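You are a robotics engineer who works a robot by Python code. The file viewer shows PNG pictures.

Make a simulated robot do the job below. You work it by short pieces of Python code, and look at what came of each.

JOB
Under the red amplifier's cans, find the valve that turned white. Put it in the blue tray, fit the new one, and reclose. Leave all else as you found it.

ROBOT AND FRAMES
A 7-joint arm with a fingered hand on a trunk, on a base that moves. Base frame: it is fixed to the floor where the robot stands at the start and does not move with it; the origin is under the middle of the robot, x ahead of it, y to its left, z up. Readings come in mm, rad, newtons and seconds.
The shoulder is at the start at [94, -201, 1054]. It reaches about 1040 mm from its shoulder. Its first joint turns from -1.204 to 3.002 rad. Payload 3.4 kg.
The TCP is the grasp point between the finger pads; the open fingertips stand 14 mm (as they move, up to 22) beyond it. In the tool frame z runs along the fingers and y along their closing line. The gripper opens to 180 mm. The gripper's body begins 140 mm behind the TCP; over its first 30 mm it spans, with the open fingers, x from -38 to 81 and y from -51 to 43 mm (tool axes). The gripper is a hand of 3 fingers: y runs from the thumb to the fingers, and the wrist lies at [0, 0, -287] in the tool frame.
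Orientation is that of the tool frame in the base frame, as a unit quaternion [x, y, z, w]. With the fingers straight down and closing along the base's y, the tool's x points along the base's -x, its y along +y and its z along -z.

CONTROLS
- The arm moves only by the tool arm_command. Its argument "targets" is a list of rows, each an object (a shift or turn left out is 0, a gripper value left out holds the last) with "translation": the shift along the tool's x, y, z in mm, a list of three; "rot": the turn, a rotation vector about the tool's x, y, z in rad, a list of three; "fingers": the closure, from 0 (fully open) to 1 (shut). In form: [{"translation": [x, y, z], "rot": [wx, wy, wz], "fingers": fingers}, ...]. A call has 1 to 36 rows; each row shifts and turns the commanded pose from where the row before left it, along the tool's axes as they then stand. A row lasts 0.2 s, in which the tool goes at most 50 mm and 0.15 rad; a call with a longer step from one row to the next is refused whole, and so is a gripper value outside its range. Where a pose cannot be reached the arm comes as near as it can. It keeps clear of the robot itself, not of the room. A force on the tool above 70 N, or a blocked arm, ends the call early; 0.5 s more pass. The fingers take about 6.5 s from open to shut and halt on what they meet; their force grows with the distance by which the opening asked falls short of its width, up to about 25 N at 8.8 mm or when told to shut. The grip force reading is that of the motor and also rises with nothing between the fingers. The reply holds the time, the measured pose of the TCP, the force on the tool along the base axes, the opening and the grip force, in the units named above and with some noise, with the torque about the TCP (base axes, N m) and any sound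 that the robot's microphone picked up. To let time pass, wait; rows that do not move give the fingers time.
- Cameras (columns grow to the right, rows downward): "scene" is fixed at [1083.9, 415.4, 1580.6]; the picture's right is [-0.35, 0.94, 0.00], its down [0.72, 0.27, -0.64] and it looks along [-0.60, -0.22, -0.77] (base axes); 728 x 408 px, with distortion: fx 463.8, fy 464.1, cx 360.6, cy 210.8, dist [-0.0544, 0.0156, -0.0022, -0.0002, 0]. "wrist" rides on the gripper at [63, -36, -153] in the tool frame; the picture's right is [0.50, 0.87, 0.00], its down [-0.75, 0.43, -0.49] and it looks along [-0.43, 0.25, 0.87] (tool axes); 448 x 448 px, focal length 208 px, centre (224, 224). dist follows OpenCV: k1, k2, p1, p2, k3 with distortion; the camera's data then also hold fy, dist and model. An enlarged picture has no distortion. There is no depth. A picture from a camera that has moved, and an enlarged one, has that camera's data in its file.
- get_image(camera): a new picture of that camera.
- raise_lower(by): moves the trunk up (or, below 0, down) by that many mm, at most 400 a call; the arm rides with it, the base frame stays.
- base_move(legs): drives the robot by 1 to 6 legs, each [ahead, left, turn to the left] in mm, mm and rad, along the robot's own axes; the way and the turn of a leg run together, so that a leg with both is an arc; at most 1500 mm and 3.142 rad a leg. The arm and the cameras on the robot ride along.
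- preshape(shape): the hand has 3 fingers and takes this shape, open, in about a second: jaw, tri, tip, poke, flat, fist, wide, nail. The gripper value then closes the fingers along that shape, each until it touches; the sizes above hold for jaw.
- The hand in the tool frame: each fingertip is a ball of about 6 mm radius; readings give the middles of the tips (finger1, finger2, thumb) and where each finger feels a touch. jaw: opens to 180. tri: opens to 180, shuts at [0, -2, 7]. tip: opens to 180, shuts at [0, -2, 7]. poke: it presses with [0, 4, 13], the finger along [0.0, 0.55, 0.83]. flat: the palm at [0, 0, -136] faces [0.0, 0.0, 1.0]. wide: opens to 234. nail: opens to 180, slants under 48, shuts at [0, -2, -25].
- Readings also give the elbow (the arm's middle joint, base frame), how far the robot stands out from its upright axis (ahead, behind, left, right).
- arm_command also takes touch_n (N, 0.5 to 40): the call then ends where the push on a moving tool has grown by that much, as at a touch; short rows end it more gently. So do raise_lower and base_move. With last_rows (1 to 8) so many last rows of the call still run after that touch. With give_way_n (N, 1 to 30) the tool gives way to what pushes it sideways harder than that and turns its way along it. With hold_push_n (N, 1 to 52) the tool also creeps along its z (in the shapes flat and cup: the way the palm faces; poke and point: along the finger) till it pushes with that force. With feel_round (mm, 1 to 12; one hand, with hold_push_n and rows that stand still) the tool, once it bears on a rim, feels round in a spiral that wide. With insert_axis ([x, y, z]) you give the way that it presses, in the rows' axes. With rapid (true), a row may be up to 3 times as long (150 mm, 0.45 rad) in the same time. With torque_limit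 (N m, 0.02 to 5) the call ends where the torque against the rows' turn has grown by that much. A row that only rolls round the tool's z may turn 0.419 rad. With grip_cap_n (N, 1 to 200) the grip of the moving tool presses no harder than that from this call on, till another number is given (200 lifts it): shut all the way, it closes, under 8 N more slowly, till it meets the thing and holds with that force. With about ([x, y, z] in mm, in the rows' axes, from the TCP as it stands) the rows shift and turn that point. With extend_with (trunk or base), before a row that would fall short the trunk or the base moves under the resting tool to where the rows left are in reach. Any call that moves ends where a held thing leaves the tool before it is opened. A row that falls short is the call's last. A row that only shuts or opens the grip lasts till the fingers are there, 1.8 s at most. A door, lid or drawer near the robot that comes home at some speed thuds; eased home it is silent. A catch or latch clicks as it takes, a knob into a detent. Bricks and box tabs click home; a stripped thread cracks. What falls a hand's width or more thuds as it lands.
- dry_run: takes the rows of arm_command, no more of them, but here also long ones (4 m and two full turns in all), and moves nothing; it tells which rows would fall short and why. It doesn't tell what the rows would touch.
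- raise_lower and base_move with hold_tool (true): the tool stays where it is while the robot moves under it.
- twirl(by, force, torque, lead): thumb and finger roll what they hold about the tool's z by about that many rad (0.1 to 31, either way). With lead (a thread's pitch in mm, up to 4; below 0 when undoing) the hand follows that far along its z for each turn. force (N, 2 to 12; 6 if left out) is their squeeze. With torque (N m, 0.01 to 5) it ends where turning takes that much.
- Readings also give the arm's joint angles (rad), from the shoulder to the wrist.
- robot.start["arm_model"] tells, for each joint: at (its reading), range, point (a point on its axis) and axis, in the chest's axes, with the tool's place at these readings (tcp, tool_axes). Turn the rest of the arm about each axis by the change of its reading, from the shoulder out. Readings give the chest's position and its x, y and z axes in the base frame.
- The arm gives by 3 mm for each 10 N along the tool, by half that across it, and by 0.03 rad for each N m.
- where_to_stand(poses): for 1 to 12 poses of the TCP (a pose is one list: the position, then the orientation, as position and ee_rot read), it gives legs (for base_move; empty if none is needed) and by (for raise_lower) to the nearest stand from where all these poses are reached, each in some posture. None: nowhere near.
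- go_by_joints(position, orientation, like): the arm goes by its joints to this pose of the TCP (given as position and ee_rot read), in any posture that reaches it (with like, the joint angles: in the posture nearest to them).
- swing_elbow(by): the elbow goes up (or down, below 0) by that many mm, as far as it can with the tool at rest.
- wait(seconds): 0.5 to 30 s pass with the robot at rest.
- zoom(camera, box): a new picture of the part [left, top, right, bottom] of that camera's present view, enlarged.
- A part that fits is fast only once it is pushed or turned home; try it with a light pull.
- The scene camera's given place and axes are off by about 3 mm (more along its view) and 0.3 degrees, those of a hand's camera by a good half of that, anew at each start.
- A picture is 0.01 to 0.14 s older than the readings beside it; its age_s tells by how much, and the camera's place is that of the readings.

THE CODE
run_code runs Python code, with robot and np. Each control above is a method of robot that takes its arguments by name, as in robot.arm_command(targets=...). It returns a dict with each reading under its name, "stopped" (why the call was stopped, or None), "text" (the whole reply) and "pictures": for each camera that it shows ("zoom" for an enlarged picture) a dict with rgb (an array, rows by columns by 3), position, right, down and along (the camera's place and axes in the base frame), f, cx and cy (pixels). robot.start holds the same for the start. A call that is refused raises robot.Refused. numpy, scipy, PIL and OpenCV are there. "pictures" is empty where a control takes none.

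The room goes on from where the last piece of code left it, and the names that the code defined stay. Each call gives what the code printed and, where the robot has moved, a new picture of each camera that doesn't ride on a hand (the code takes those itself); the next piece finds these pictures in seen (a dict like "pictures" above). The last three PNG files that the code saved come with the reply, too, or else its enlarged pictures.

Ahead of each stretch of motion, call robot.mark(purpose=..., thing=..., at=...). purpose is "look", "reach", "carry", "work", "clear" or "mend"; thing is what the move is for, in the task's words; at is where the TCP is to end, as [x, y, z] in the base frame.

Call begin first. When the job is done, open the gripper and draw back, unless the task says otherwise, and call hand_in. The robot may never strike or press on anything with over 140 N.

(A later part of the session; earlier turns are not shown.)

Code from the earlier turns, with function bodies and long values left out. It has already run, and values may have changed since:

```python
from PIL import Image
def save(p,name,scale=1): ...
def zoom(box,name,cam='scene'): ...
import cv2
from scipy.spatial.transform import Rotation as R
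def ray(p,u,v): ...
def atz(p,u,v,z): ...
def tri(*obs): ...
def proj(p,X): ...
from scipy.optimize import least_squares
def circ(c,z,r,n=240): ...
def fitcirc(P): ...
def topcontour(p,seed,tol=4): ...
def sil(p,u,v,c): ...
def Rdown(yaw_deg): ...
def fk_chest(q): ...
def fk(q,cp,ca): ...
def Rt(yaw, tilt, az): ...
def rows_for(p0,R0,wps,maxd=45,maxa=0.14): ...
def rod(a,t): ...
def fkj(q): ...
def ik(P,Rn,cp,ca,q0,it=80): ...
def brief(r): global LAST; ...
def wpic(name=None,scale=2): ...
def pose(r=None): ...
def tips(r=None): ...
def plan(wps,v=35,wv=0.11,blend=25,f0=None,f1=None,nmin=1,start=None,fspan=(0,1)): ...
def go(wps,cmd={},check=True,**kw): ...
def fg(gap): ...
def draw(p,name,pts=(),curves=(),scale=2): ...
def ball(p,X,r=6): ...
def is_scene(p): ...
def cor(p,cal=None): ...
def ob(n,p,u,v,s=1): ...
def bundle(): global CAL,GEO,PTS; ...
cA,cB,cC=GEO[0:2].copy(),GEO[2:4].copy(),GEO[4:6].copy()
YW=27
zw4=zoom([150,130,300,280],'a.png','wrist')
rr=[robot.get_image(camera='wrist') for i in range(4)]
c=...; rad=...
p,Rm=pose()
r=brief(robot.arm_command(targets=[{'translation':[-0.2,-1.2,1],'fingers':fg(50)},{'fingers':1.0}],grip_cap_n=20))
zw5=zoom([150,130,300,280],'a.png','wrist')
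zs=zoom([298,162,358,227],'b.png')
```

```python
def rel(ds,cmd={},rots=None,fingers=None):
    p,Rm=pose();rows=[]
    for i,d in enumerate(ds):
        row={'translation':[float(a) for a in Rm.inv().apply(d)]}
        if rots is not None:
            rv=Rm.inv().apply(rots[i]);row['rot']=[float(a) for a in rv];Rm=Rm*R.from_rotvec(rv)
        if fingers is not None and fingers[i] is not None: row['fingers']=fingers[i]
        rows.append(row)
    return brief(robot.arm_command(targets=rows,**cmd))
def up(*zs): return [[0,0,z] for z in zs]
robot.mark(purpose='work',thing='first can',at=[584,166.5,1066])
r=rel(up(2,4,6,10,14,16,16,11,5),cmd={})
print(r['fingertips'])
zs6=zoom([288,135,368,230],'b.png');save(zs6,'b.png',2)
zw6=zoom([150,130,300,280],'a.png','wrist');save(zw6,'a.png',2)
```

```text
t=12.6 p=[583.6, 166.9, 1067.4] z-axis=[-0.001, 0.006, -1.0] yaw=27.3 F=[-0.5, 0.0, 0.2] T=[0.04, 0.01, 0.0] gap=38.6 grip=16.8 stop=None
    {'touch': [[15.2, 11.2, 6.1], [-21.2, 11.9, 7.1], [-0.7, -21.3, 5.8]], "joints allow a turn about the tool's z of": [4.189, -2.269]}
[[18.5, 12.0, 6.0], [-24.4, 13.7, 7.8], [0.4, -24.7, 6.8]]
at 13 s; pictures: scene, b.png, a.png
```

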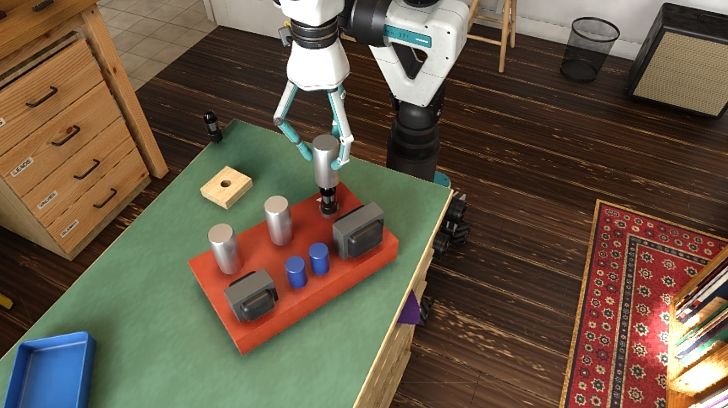

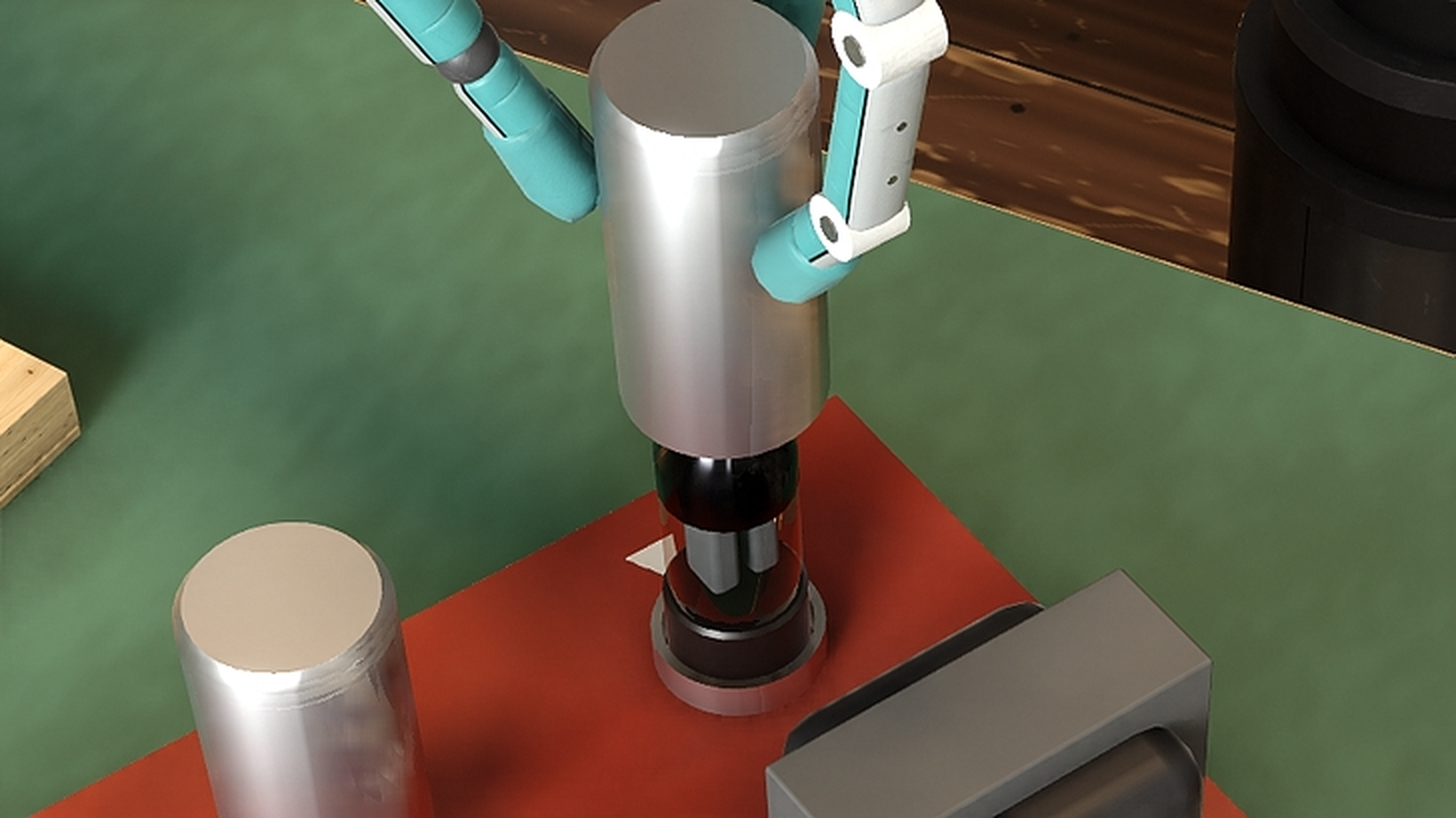

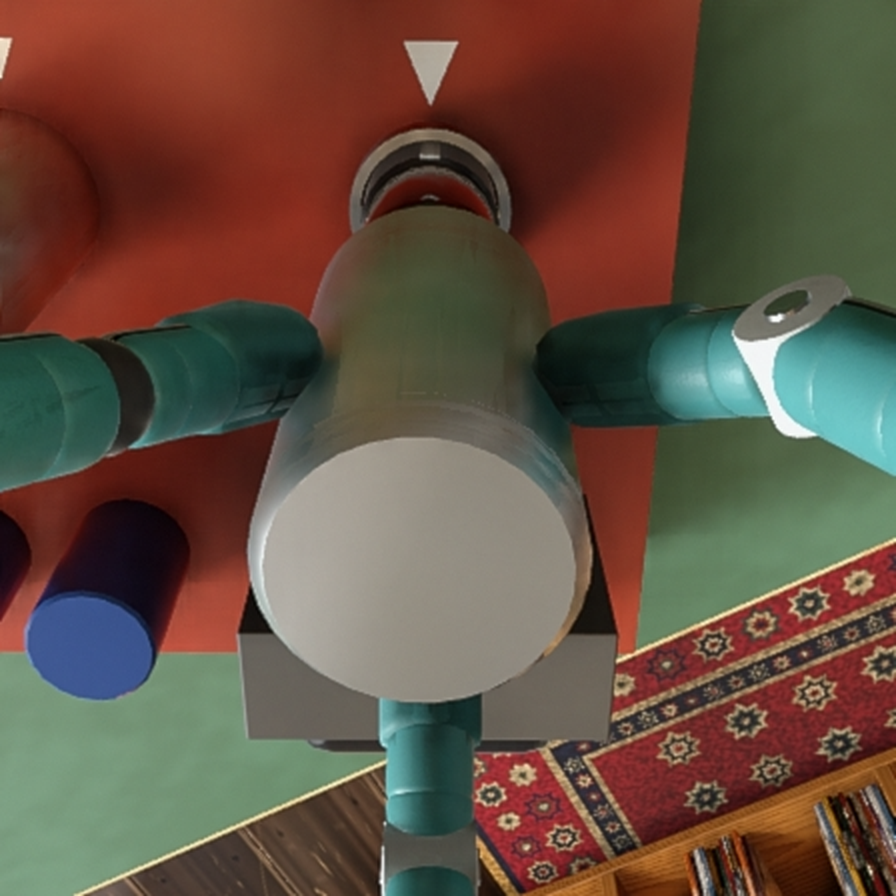

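```python
def onplane(p,u,v,P0,n):
    o,d=ray(p,u,v);return o+d*((P0-o)@n)/(d@n)
def fitcyl(obs,x0,verbose=True,prior=None):
    # obs: (picture, kind, h, r, pts, scale); kind 'c' circle at height h above the bottom, 's' outline
    obs=[(cor(p),k,h,r,np.array(pts)/s) for p,k,h,r,pts,s in obs]
    def res(x):
        B=x[:3];n=np.array([x[3],x[4],1]);n/=np.linalg.norm(n);out=[]
        for p,k,h,r,pts in obs:
            for u,v in pts:
                if k=='c': out.append(np.linalg.norm(onplane(p,u,v,B+h*n,n)-B-h*n)-r)
                else:
                    o,d=ray(p,u,v);m=np.cross(d,n);out.append(abs((B-o)@m)/np.linalg.norm(m)-r)
        return np.array(out)
    s=least_squares(res,np.r_[x0,0,0],loss='soft_l1',f_scale=.4,x_scale=[1,1,1,.02,.02])
    if verbose: print('bottom',s.x[:3],'tilt deg',np.degrees(s.x[3:]),'rms',np.sqrt(np.mean(s.fun**2)).round(2))
    n=np.array([s.x[3],s.x[4],1]);return s.x[:3],n/np.linalg.norm(n)
HC=85.7;RC=21.1;RT=18.7
Bc,nc=fitcyl([(zs6,'c',HC,RT,[(603,62),(815,62),(710,137),(640,120),(780,118),(660,2),(760,2)],2),
(zs6,'c',0,RC,[(625,410),(660,443),(722,458),(785,445),(822,410)],2),(zs6,'s',0,RC,[(590,100),(605,270),(617,380),(830,340)],2),
(zw6,'c',HC,RT,[(420,437),(262,567),(576,570),(420,703),(305,478),(533,480),(305,660),(533,662)],2),
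(zw6,'c',0,RC,[(432,206),(385,215),(480,215),(345,243),(520,245)],2),(zw6,'s',0,RC,[(262,490),(280,435),(584,490),(574,440)],2)],[584,166,1006])
def fitring(obs,x0):
    obs=[(cor(p),np.array(pts)/s) for p,pts,s in obs]
    s=least_squares(lambda x:[np.linalg.norm(atz(p,u,v,x[2])[:2]-x[:2])-x[3] for p,pts in obs for u,v in pts],x0);print('ring',s.x,np.sqrt(np.mean(s.fun**2)).round(2));return s.x
col=fitring([(zw6,[(350,205),(511,205),(431,129),(372,153),(490,153)],2),(zs6,[(651,628),(680,672),(740,688),(795,675),(829,625)],2)],[584,166,928,19])
def circ3(B,n,h,r,N=240):
    a=np.cross(n,[0,1,0]);a/=np.linalg.norm(a);b=np.cross(n,a);t=np.linspace(0,2*np.pi,N);return B+h*n+r*(np.outer(np.cos(t),a)+np.outer(np.sin(t),b))
cv_=[circ3(Bc,nc,0,RC),circ3(Bc,nc,HC,RT),circ(col,col[2],col[3])]
draw(cor(zs6),'b.png',[],cv_);draw(cor(zw6),'a.png',[],cv_)
```

```text
bottom [ 583.63  167.54 1004.22] tilt deg [1.8  1.24] rms 0.5
ring [583.42 166.7  929.05  19.  ] 0.29
at 13 s; pictures: b.png, a.png
```

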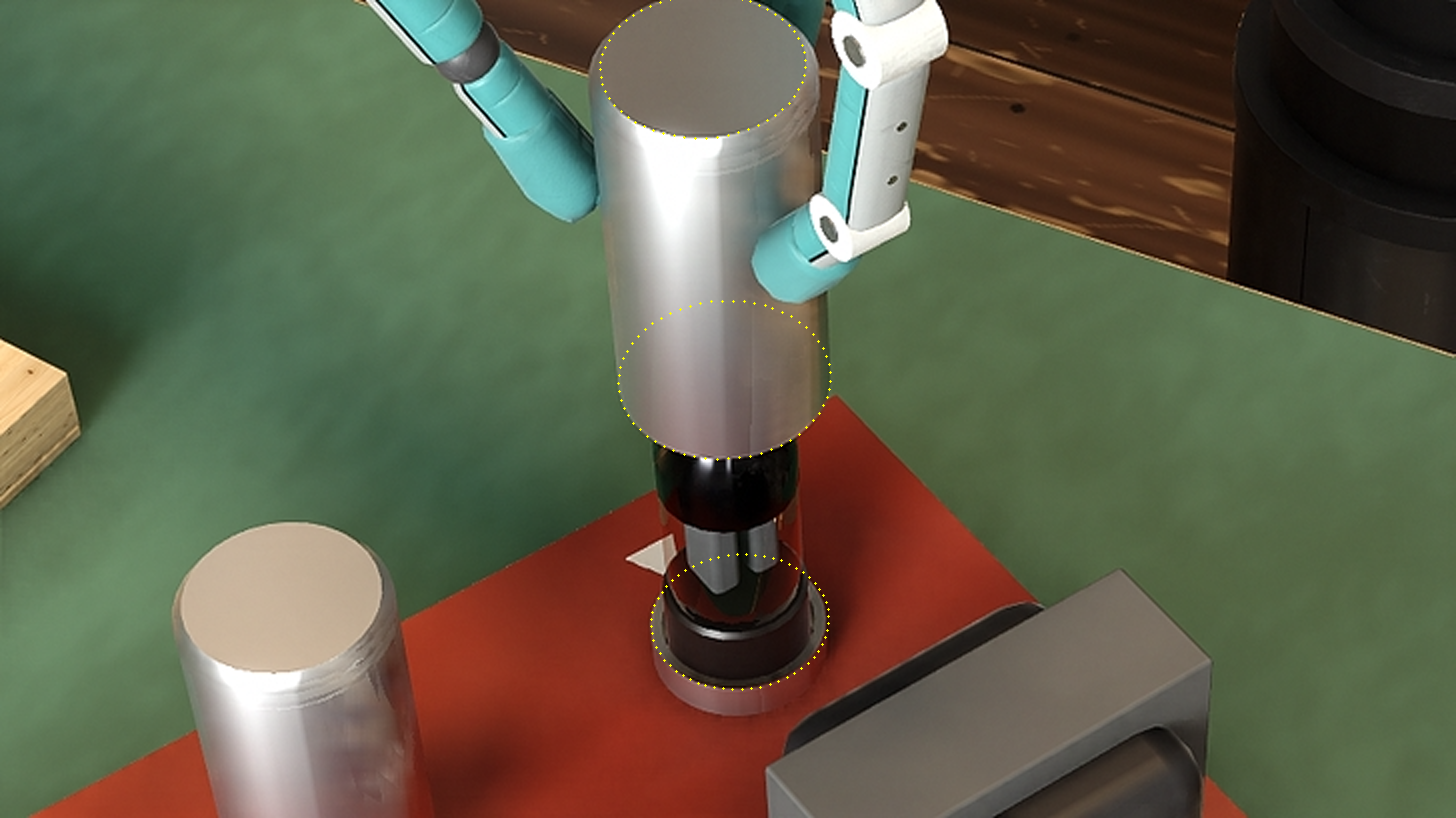

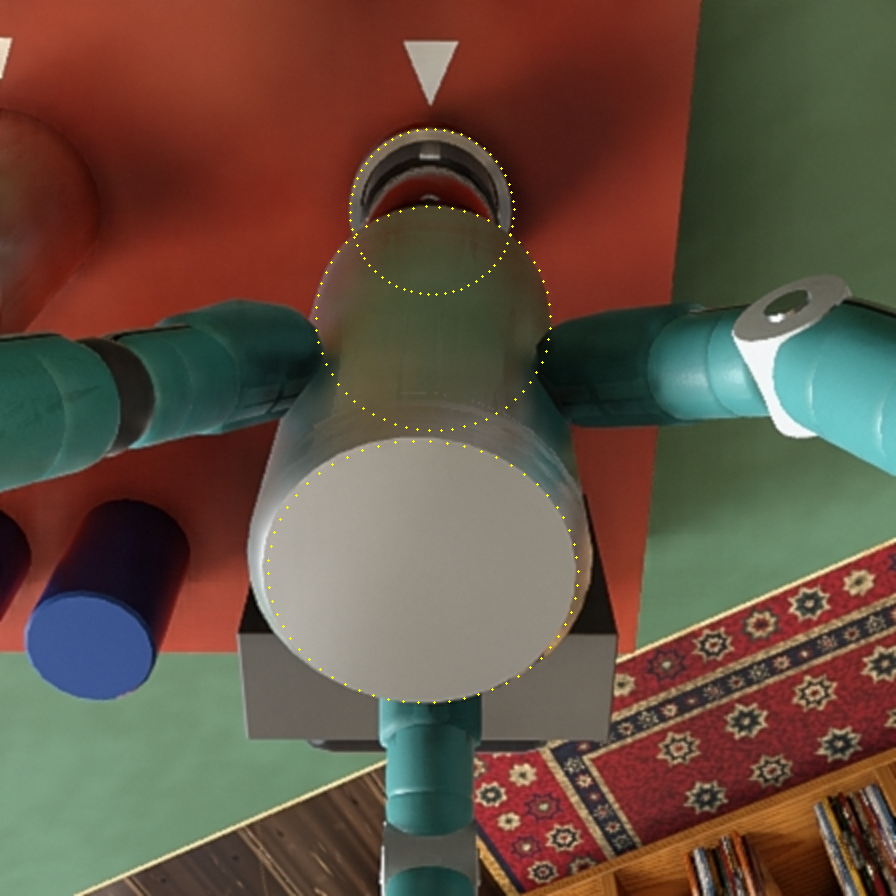

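```python
def align(B,n,Bt,dyaw=0):
    # TCP shift and turn (base axes) that bring a held thing's bottom B, axis n to Bt, upright
    p,Rm=pose();ax=np.cross(n,[0,0,1]);Rr=R.from_euler('z',dyaw,degrees=True)*R.from_rotvec(ax)
    return np.array(Bt)+Rr.apply(p-B)-p,Rr.as_rotvec()
def lower(d,rv,wz,wl,cmd={}):
    wz=np.array(wz,float)/sum(wz);wl=np.r_[wl,np.zeros(len(wz)-len(wl))];wl/=wl.sum()
    return rel([[d[0]*b,d[1]*b,d[2]*a] for a,b in zip(wz,wl)],rots=[rv*b for b in wl],cmd=cmd)
d,rv=align(Bc,nc,[583.8,166.5,934]);print(d,np.degrees(rv))
robot.mark(purpose='carry',thing='first can',at=[582,164.5,983])
r=lower(d,rv,[4,8,12,14,14,11,7],[1,1,1])
print(r['fingertips'])
zs7=zoom([298,157,358,227],'b.png');zw7=zoom([150,130,300,280],'a.png','wrist')
cv_=[circ(cC,934,RC),circ(cC,934+HC,RT),circ(col,col[2],col[3])]
draw(cor(zs7),'b.png',[],cv_);draw(cor(zw7),'a.png',[],cv_)
```

```text
[ -1.82  -2.41 -70.29] [ 1.24 -1.8   0.  ]
t=14.7 p=[580.8, 165.2, 996.4] z-axis=[0.029, 0.025, -0.999] yaw=27.2 F=[-0.2, 1.0, -1.2] T=[0.0, -0.02, -0.03] gap=38.9 grip=17.9 stop=None
    {'touch': [[14.6, 11.5, 6.3], [-21.9, 12.0, 7.1], [0.1, -20.4, 5.9]], "joints allow a turn about the tool's z of": [4.189, -2.443]}
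[[18.9, 12.0, 6.2], [-24.4, 13.7, 7.8], [-0.2, -23.2, 5.4]]
at 15 s; pictures: scene, b.png, a.png
```

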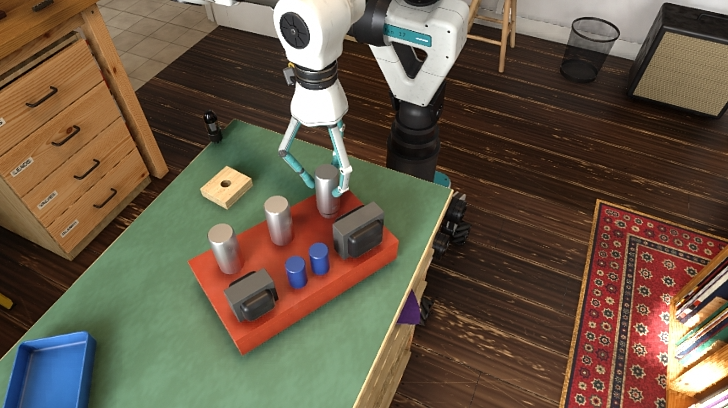

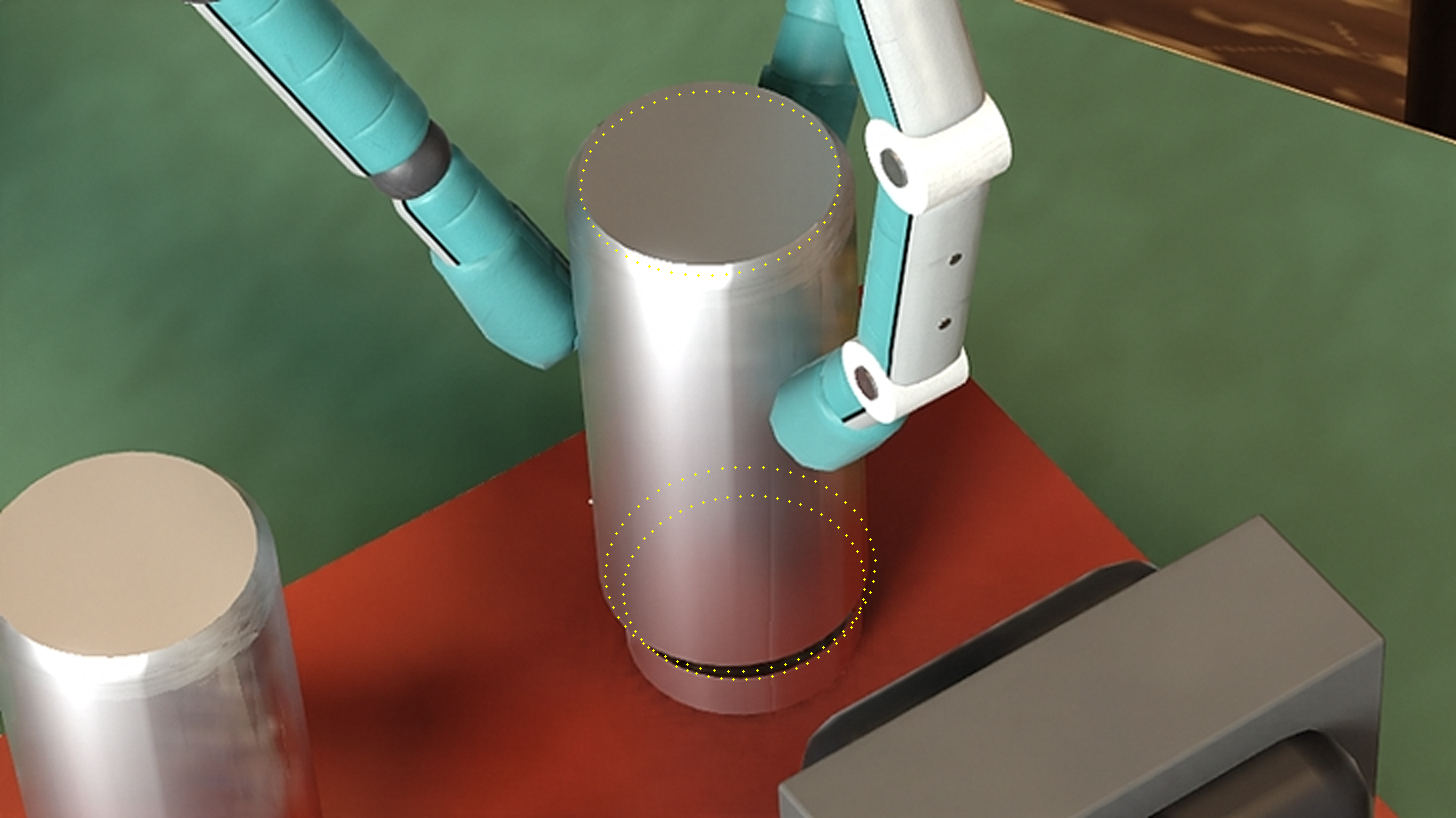

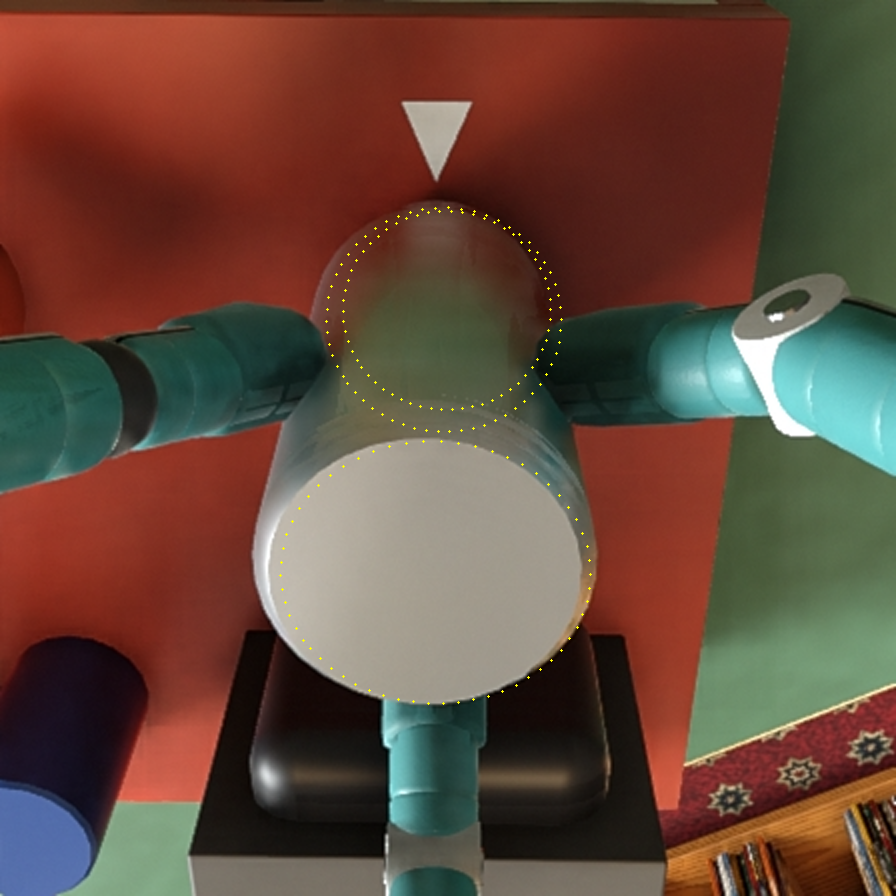

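```python
robot.mark(purpose='work',thing='first can',at=[581,166.5,981])
r=rel([[0.1,1.0,-1],[0,0.3,-2]]+up(*[-2.5]*7),cmd={'touch_n':5})
print(r['fingertips'])
zs8=zoom([298,162,358,227],'b.png');zw8=zoom([150,130,300,280],'a.png','wrist')
cv_=[circ(cC,GEO[9],RC),circ(cC,GEO[7],RT)]
draw(cor(zs8),'b.png',[],cv_);draw(cor(zw8),'a.png',[],cv_)
```

```text
t=17.1 p=[582.4, 164.2, 982.3] z-axis=[0.029, 0.025, -0.999] yaw=27.2 F=[1.2, -2.3, 1.8] T=[-0.02, 0.01, -0.01] gap=38.9 grip=19.5 stop=stopped in row 9: the force on the tool changed by as much as was asked; the commanded pose now lies on the row's line, as far along as the tool got
    {'touch': [[14.9, 11.5, 6.2], [-20.5, 12.7, 6.9], [-1.2, -19.9, 6.0]], "joints allow a turn about the tool's z of": [4.189, -2.443], 'heard': 'snap', 'stopped in row 9': "the force on the tool changed by as much as was asked; the commanded pose now lies on the row's line, as far along as the tool got"}
[[18.2, 11.7, 6.3], [-24.4, 13.7, 7.8], [-0.2, -23.2, 5.4]]
at 17 s; pictures: scene, b.png, a.png
```

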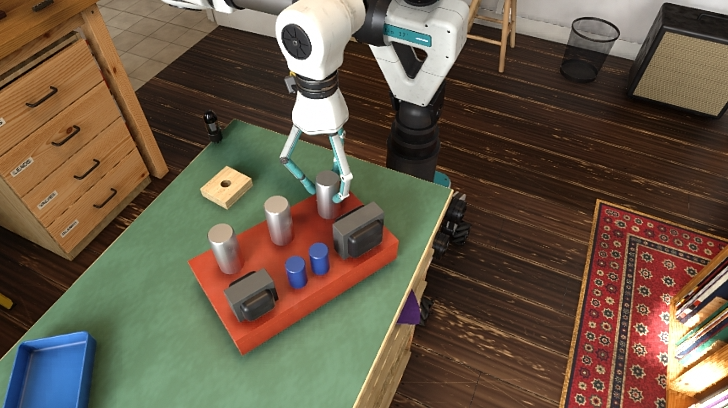

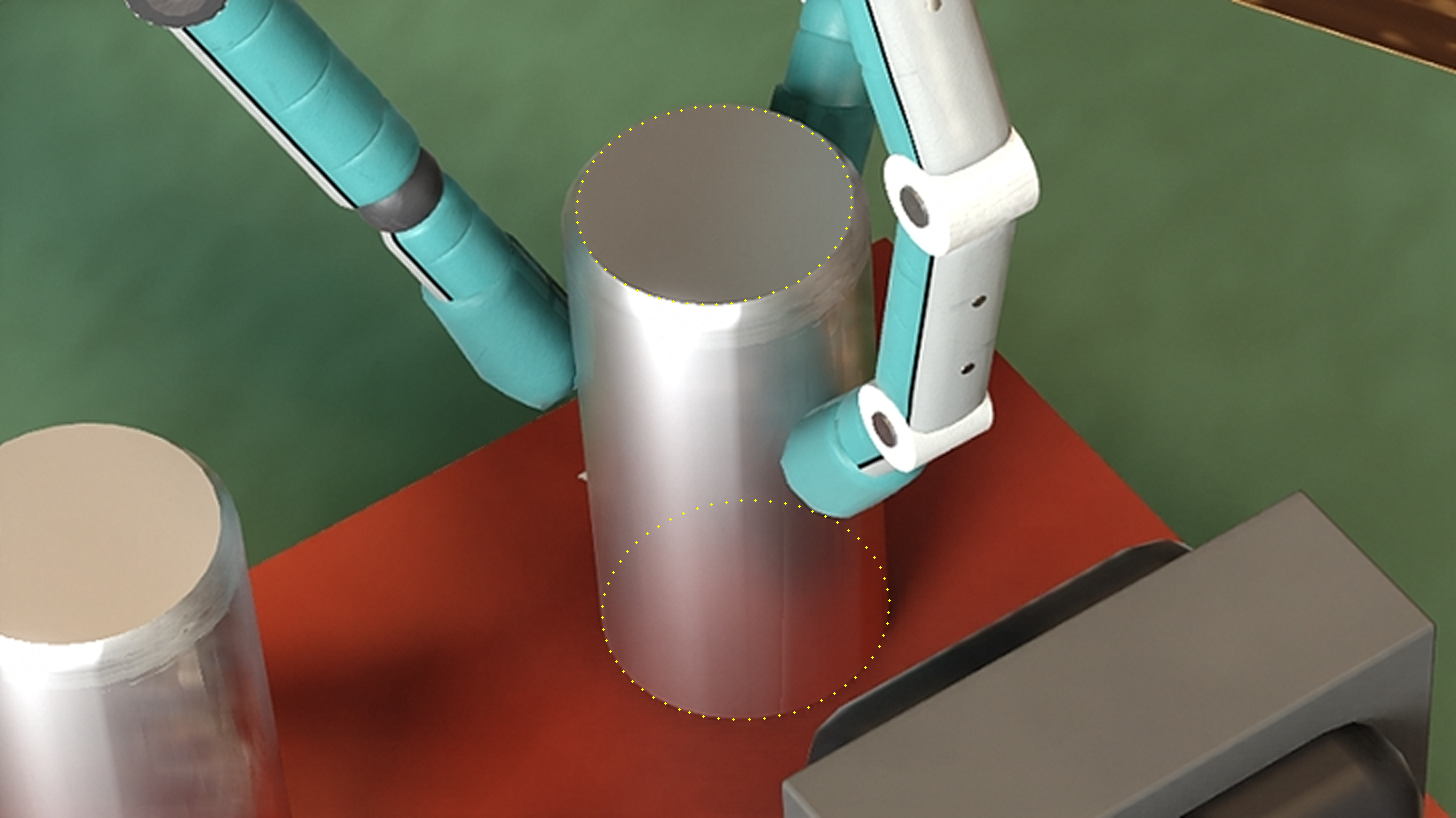

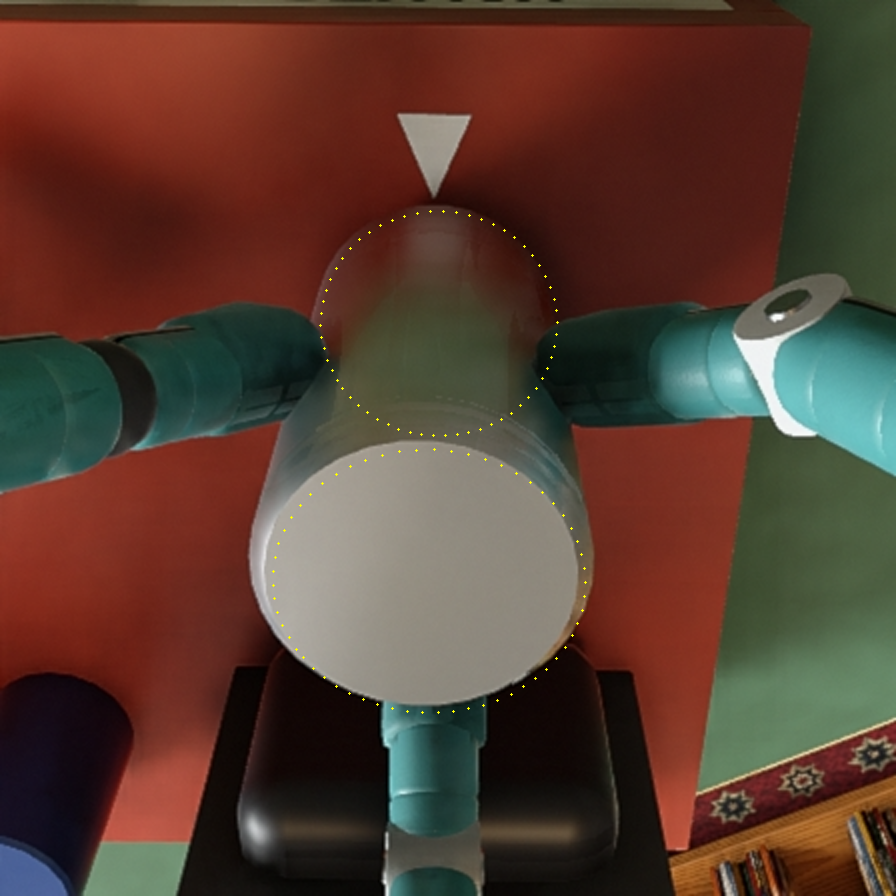

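```python
robot.mark(purpose='work',thing='first can',at=[582,165,983.5])
r=rel(up(.4,.4,.4,0,0,0))
if 'heard' not in r:
    robot.mark(purpose='clear',thing='first can',at=[582,165,983.5])
    r=brief(robot.arm_command(targets=[{'fingers':fg(62)}]))
zs8=zoom([298,162,358,227],'b.png')
draw(cor(zs8),'b.png',[],cv_)
```

```text
t=19.0 p=[582.1, 164.3, 982.7] z-axis=[0.029, 0.025, -0.999] yaw=27.3 F=[1.7, -1.6, -1.6] T=[-0.01, 0.04, 0.05] gap=38.9 grip=19.9 stop=None
    {'mean force': [1.5, -1.28, -1.63], 'touch': [[14.7, 11.3, 5.4], [-22.3, 12.0, 6.9], [-0.8, -20.3, 6.0]], "joints allow a turn about the tool's z of": [4.189, -2.443]}
t=20.8 p=[581.2, 165.5, 982.2] z-axis=[0.031, 0.026, -0.999] yaw=27.2 F=[-0.9, 0.4, 0.8] T=[0.01, 0.01, 0.0] gap=63.1 grip=0.0 stop=None
    {'mean force': [0.16, -0.31, -0.53], "joints allow a turn about the tool's z of": [4.189, -2.443]}
at 21 s; pictures: scene, b.png
```

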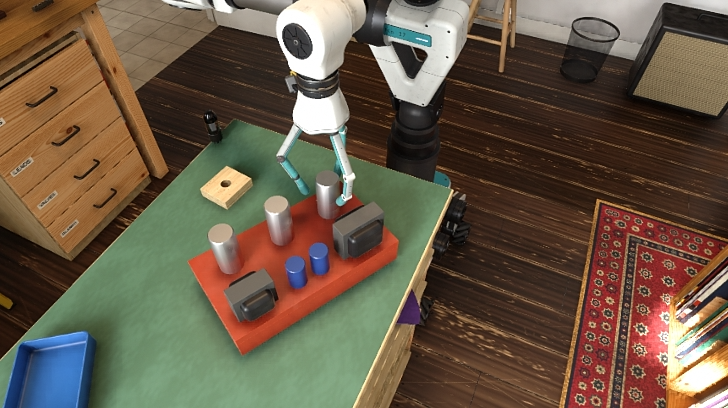

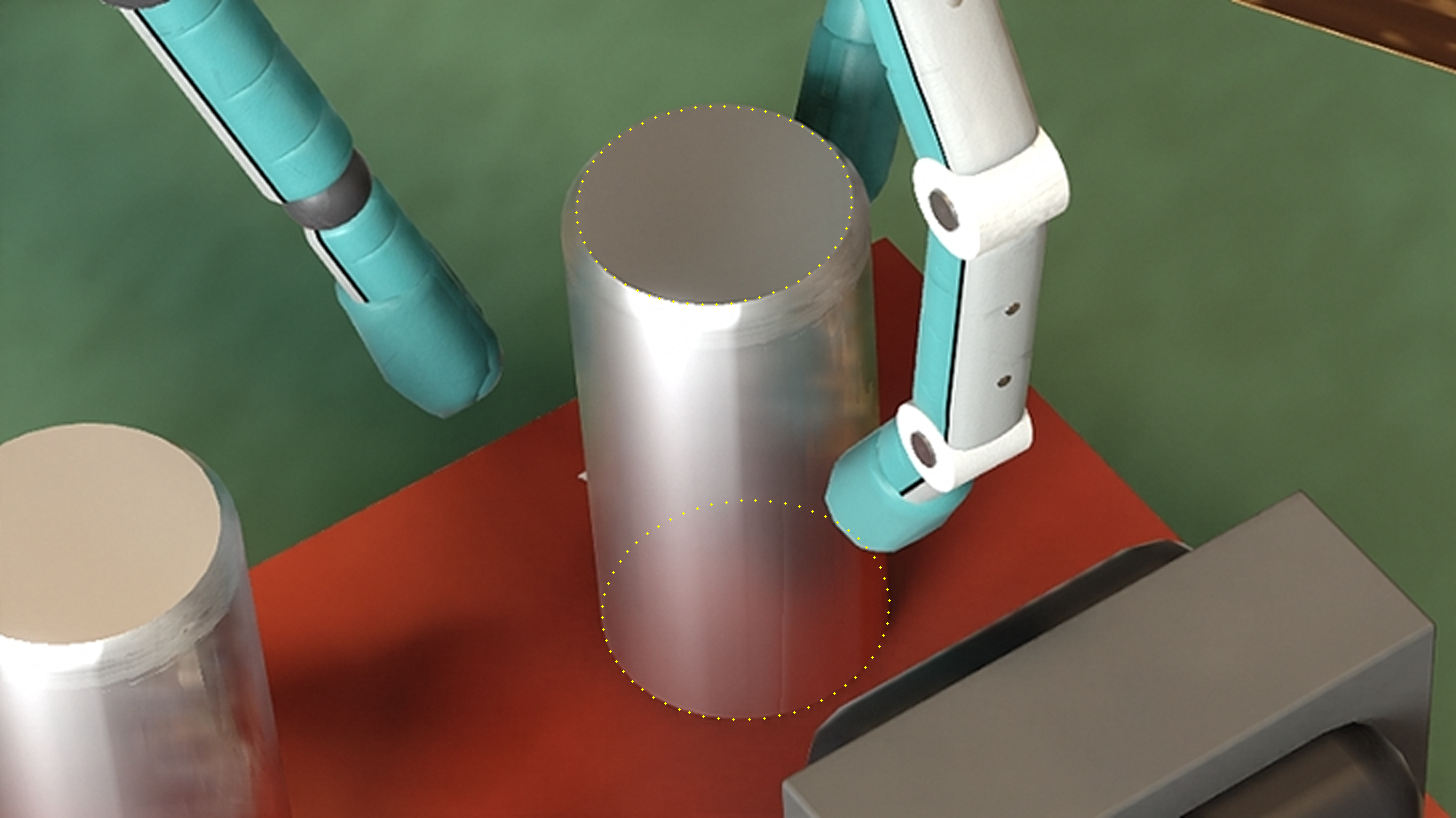

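```python
robot.mark(purpose='reach',thing='middle can',at=[float(cB[0]),float(cB[1]),981])
r=go([([*cC,1042],Rdown(YW)),([*cB,1042],Rdown(YW)),([*cB,981],Rdown(YW))],v=18,blend=14)
print(r['fingertips'])
zw9=zoom([150,130,300,280],'a.png','wrist')
cv_=[circ(cB,GEO[9],RC),circ(cB,GEO[7],RT)]
draw(cor(zw9),'a.png',tips(),cv_)
def campos(p):
    # TCP as given by the wrist camera's place
    _,Rm=pose();return p['position']-Rm.apply([63.2,-36.2,-152.6])
print(campos(zw9))
```

```text
t=24.2 p=[666.8, 111.2, 982.0] z-axis=[-0.0, 0.002, -1.0] yaw=26.9 F=[0.1, -0.5, 0.8] T=[0.03, -0.02, -0.02] gap=63.1 grip=0.0 stop=None
    {"joints allow a turn about the tool's z of": [4.538, -2.094]}
[[31.6, 19.4, 6.9], [-32.1, 19.1, 7.0], [-0.1, -37.0, 6.8]]
[667.48 112.1  981.9 ]
at 24 s; pictures: scene, a.png
```

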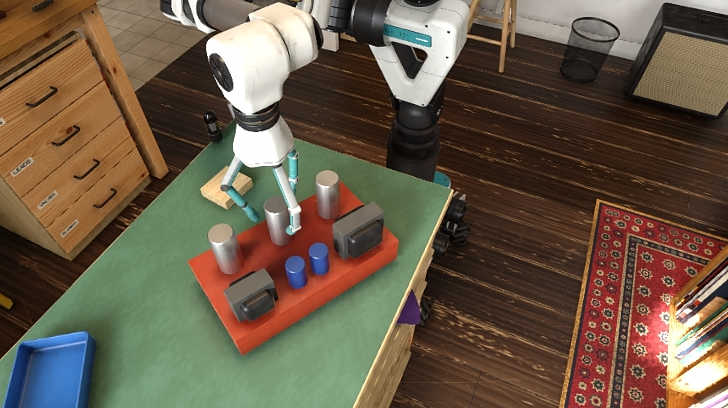

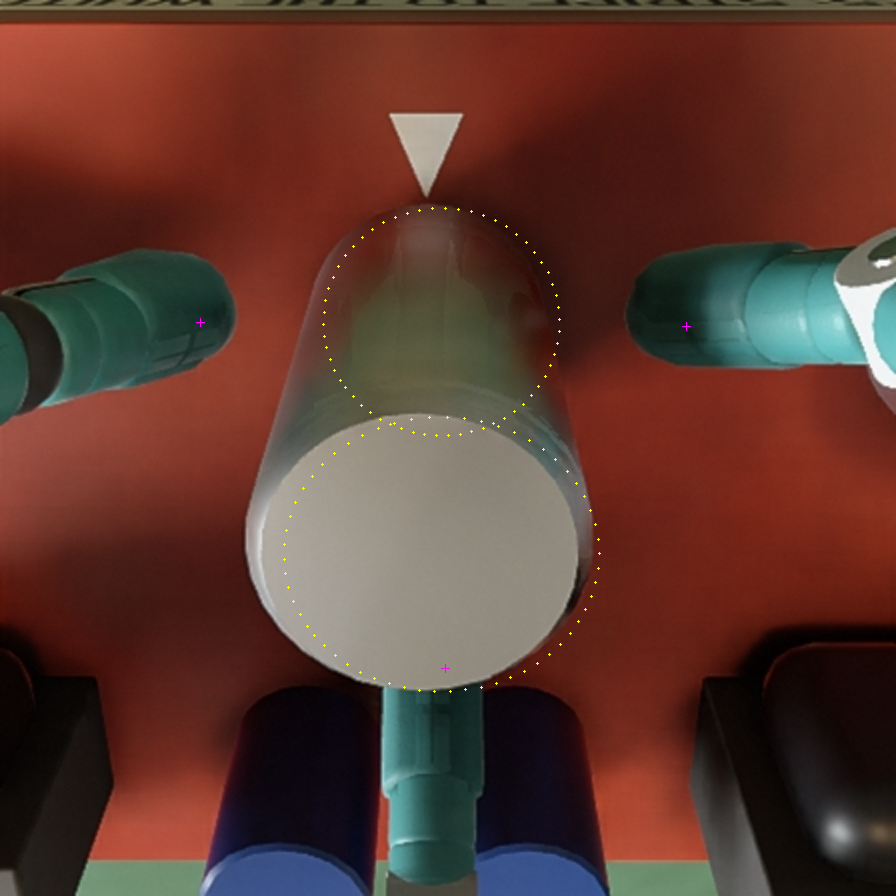

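```python
FL,FR=PTS['chFL'].copy(),PTS['chFR'].copy()
def rectify(pics,O,ex,ey,W,H,s=4):
    uu,vv=np.meshgrid(np.arange(int(W*s))/s,np.arange(int(H*s))/s);X=O+uu.reshape(-1,1)*ex+vv.reshape(-1,1)*ey
    out=np.zeros(uu.shape+(3,),np.uint8)
    for p in pics:
        uv=(proj(cor(p),X)-.5).reshape(uu.shape+(2,)).astype(np.float32);h,w_=p['rgb'].shape[:2]
        m=(uv[...,0]>0)&(uv[...,0]<w_-1)&(uv[...,1]>0)&(uv[...,1]<h-1)
        im=cv2.remap(np.asarray(p['rgb']).astype(np.uint8),uv[...,0],uv[...,1],cv2.INTER_CUBIC);out[m]=im[m]
    return out
pics=[robot.zoom(camera='wrist',box=[x,97,x+74,171])['pictures']['zoom'] for x in range(50,375,64)]
ex=(FR-FL)/np.linalg.norm(FR-FL)
Image.fromarray(rectify(pics,FL+[0,0,10],ex,np.array([0,0,-1.]),320,80)).save('label.png')
```

```text
at 24 s; pictures: label.png
```

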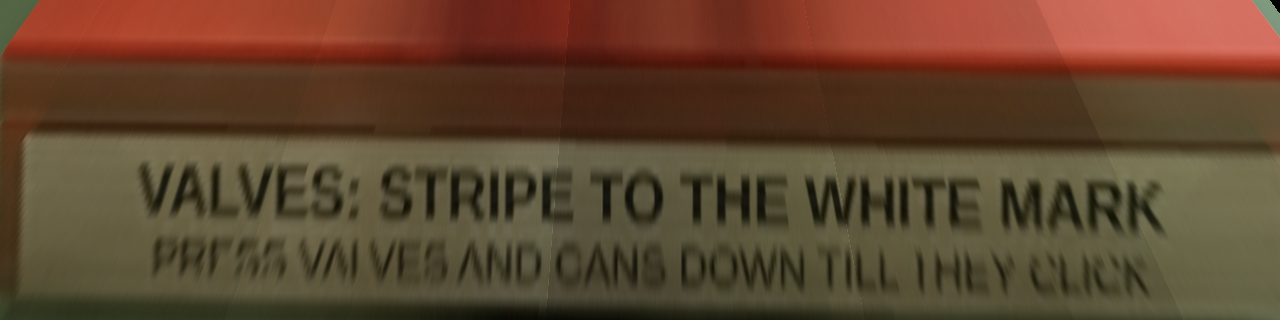

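```python
robot.mark(purpose='reach',thing='middle can',at=[668,110.5,981])
r=brief(robot.arm_command(targets=[{'translation':[-0.3,-1.7,0.5],'fingers':fg(52)},{'fingers':fg(35.5)}],grip_cap_n=200))
print(r['fingertips'])
zw10=zoom([150,130,300,280],'a.png','wrist');save(zw10,'a.png',2)
```

```text
t=25.6 p=[669.2, 109.9, 981.0] z-axis=[0.001, 0.004, -1.0] yaw=26.9 F=[-0.3, 0.2, 0.5] T=[0.03, 0.01, -0.03] gap=43.3 grip=22.6 stop=None
    {'touch': [[19.1, 10.5, 5.1], [-19.8, 11.7, 5.5], [-1.5, -19.1, 4.5]], "joints allow a turn about the tool's z of": [4.538, -2.094], 'heard': 'pop'}
[[22.5, 10.7, 5.1], [-23.3, 13.3, 5.6], [-0.8, -21.5, 3.9]]
at 26 s; pictures: scene, a.png
```

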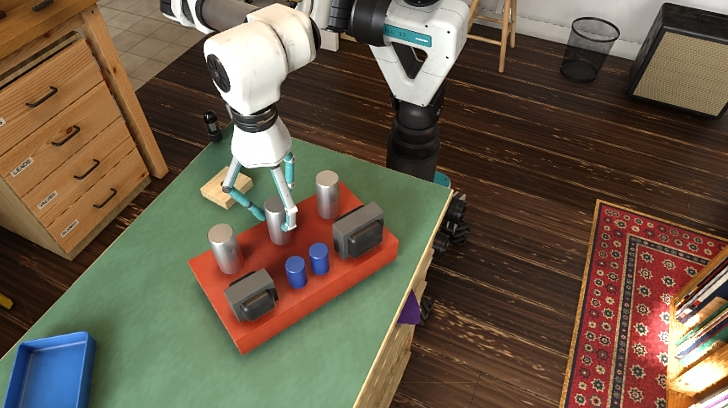

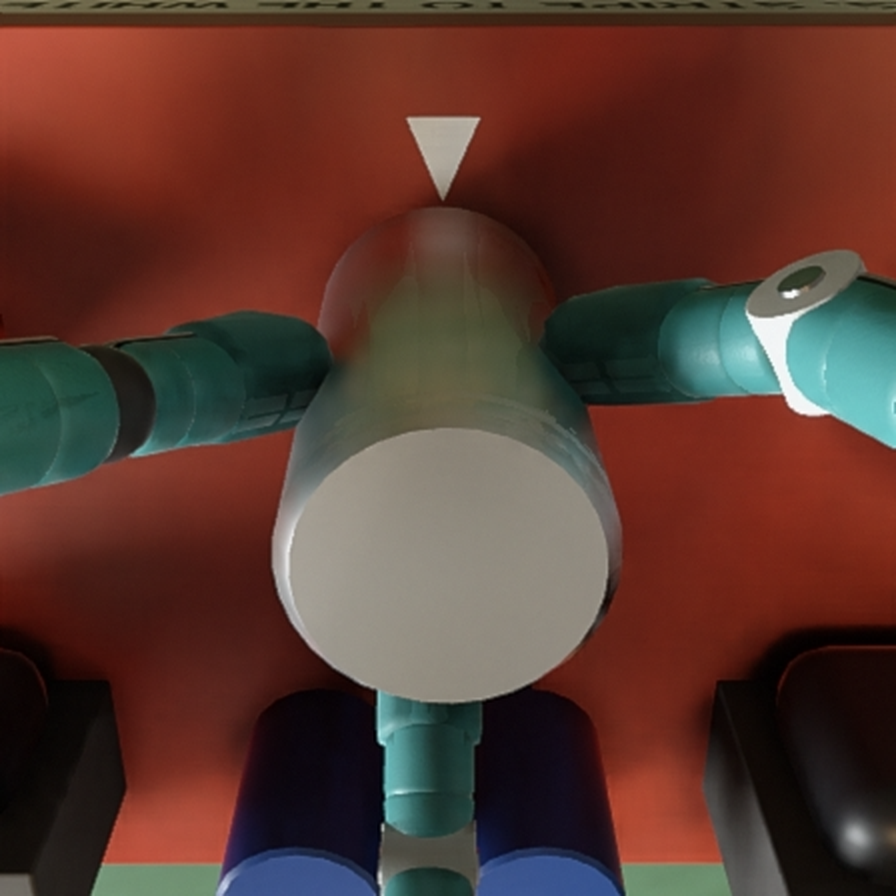

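```python
robot.mark(purpose='work',thing='middle can',at=[668.5,110,1059])
r=rel(up(2,4,7,11,15,15,12,8,4))
print(r['fingertips'])
zs11=zoom([236,158,316,256],'b.png');save(zs11,'b.png',2)
zw11=zoom([150,130,300,280],'a.png','wrist');save(zw11,'a.png',2)
```

```text
t=28.1 p=[670.5, 110.5, 1060.1] z-axis=[-0.0, 0.002, -1.0] yaw=26.9 F=[0.6, -0.3, 0.2] T=[-0.01, 0.0, 0.01] gap=43.1 grip=21.8 stop=None
    {'touch': [[18.2, 11.1, 5.8], [-19.6, 12.4, 6.2], [-1.1, -19.2, 5.0]], "joints allow a turn about the tool's z of": [4.538, -1.92]}
[[21.0, 12.2, 5.9], [-23.3, 13.3, 5.6], [1.0, -22.4, 4.5]]
at 28 s; pictures: scene, b.png, a.png
```

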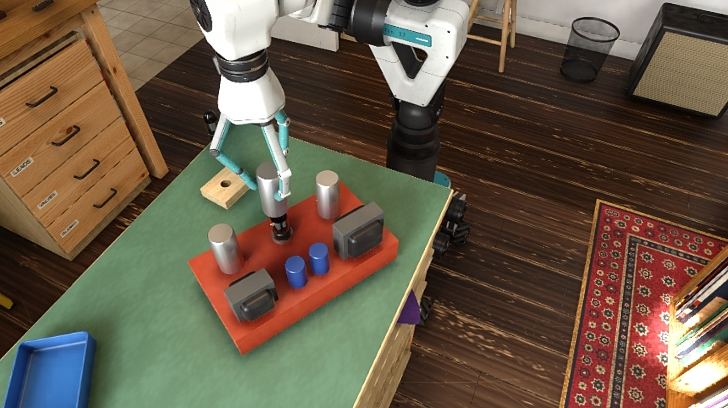

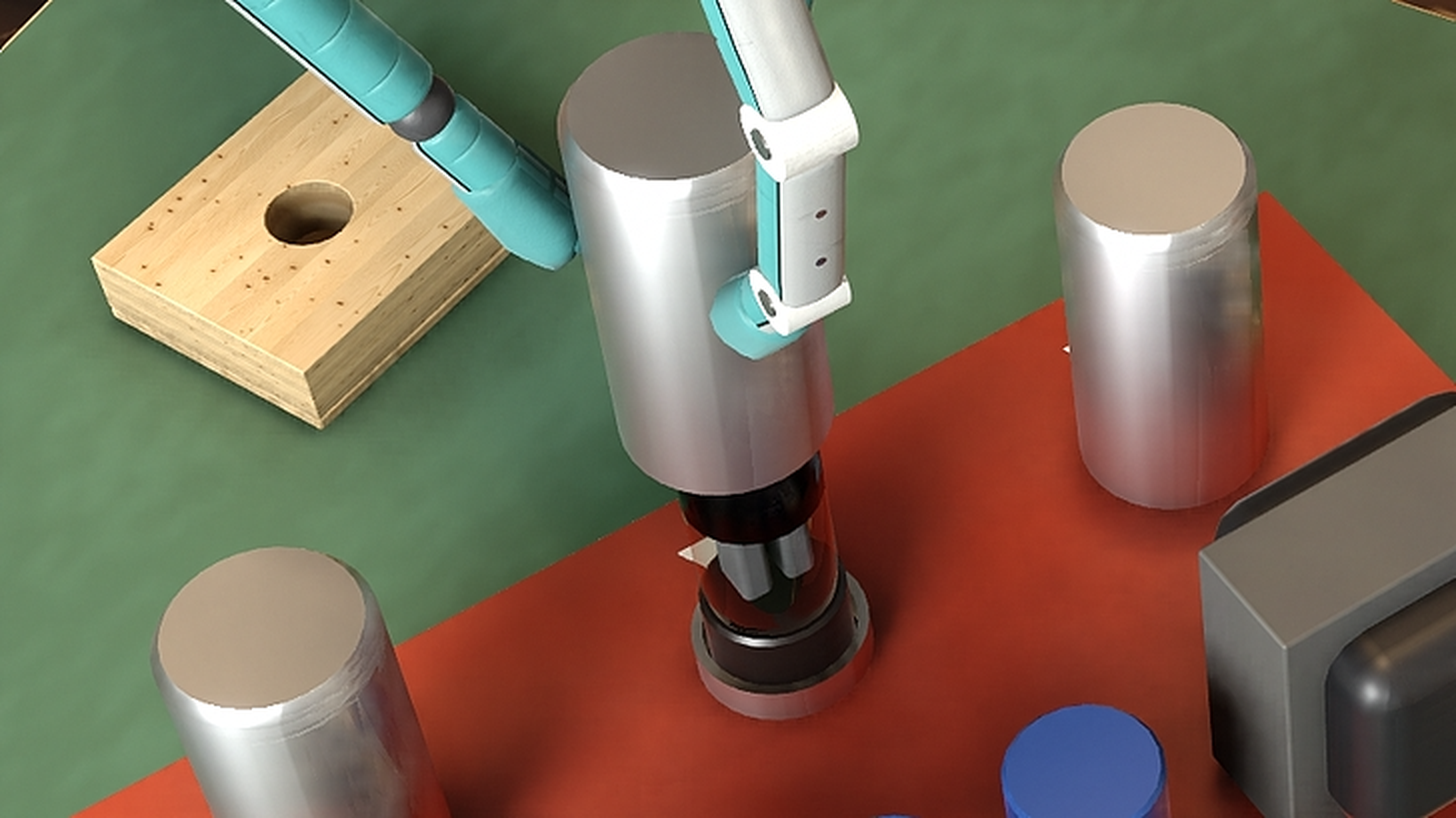

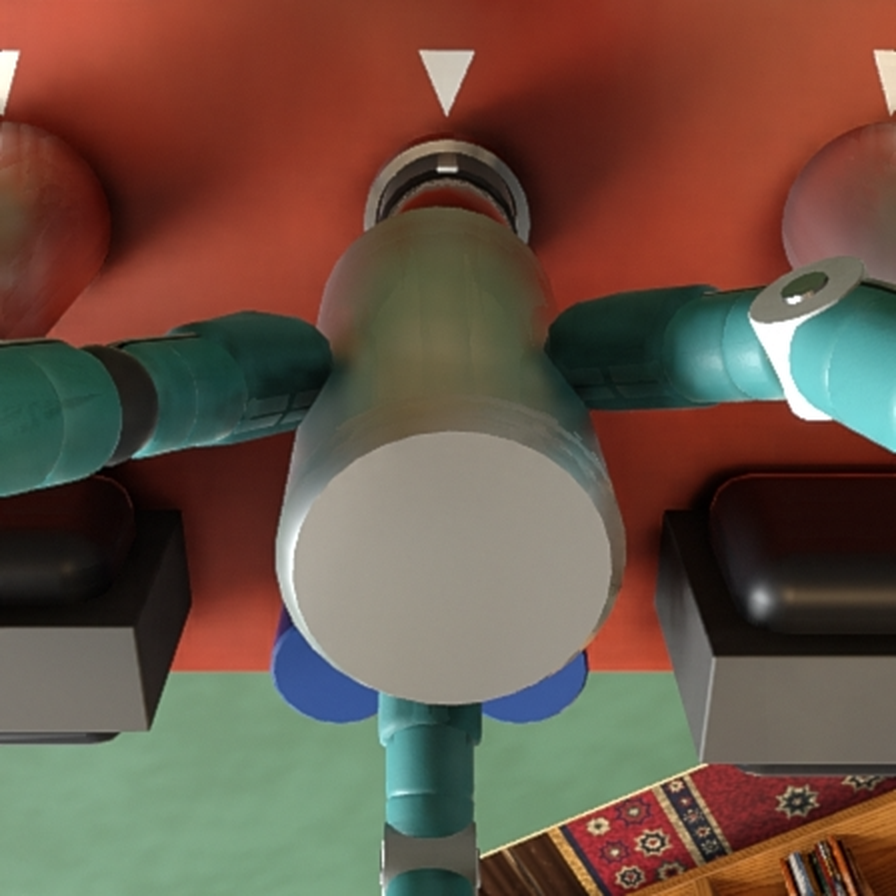

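```python
Bc,nc=fitcyl([(zs11,'c',HC,RT,[(566,108),(590,155),(655,179),(720,167),(600,55),(670,33)],2),
(zs11,'c',0,RC,[(622,440),(655,478),(720,495),(785,478),(825,440)],2),(zs11,'s',0,RC,[(560,145),(585,280),(612,405),(829,360)],2),
(zw11,'c',HC,RT,[(452,432),(294,565),(611,565),(452,704),(338,474),(566,474),(340,660),(566,660)],2),
(zw11,'c',0,RC,[(440,208),(395,217),(485,217),(352,247),(526,247)],2),(zw11,'s',0,RC,[(284,490),(295,425),(617,500),(596,430)],2)],[668,111,1000])
colB=fitring([(zw11,[(364,222),(531,222),(447,140),(388,164),(507,164)],2),(zs11,[(692,632),(722,678),(780,694),(838,675),(871,622)],2)],[667,112,928,19])
d,rv=align(Bc,nc,[*((colB[:2]+cB)/2),934]);print(d,np.degrees(rv))
assert np.linalg.norm(d[:2])<6
robot.mark(purpose='carry',thing='middle can',at=[668,111,981])
r=lower(d,rv,[4,8,12,14,13,9,5],[1,1,1])
zs12=zoom([250,183,310,253],'b.png');zw12=zoom([150,130,300,280],'a.png','wrist')
cv_=[circ(cB,934,RC),circ(cB,934+HC,RT),circ(cB,929,19)]
draw(cor(zs12),'b.png',[],cv_);draw(cor(zw12),'a.png',[],cv_)
```

```text
bottom [668.77 110.87 999.3 ] tilt deg [0.42 0.57] rms 0.83
ring [667.8  111.48 929.53  18.96] 1.0
[ -1.65   0.26 -65.29] [ 0.57 -0.42  0.  ]
t=30.1 p=[668.7, 110.6, 993.7] z-axis=[0.009, 0.006, -1.0] yaw=26.8 F=[-1.3, -0.6, -0.8] T=[-0.03, 0.02, 0.01] gap=42.1 grip=19.2 stop=None
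    {'touch': [[18.6, 13.0, 6.0], [-19.8, 13.0, 5.6], [-0.9, -18.0, 5.6]], "joints allow a turn about the tool's z of": [4.538, -2.094]}
at 30 s; pictures: scene, b.png, a.png
```

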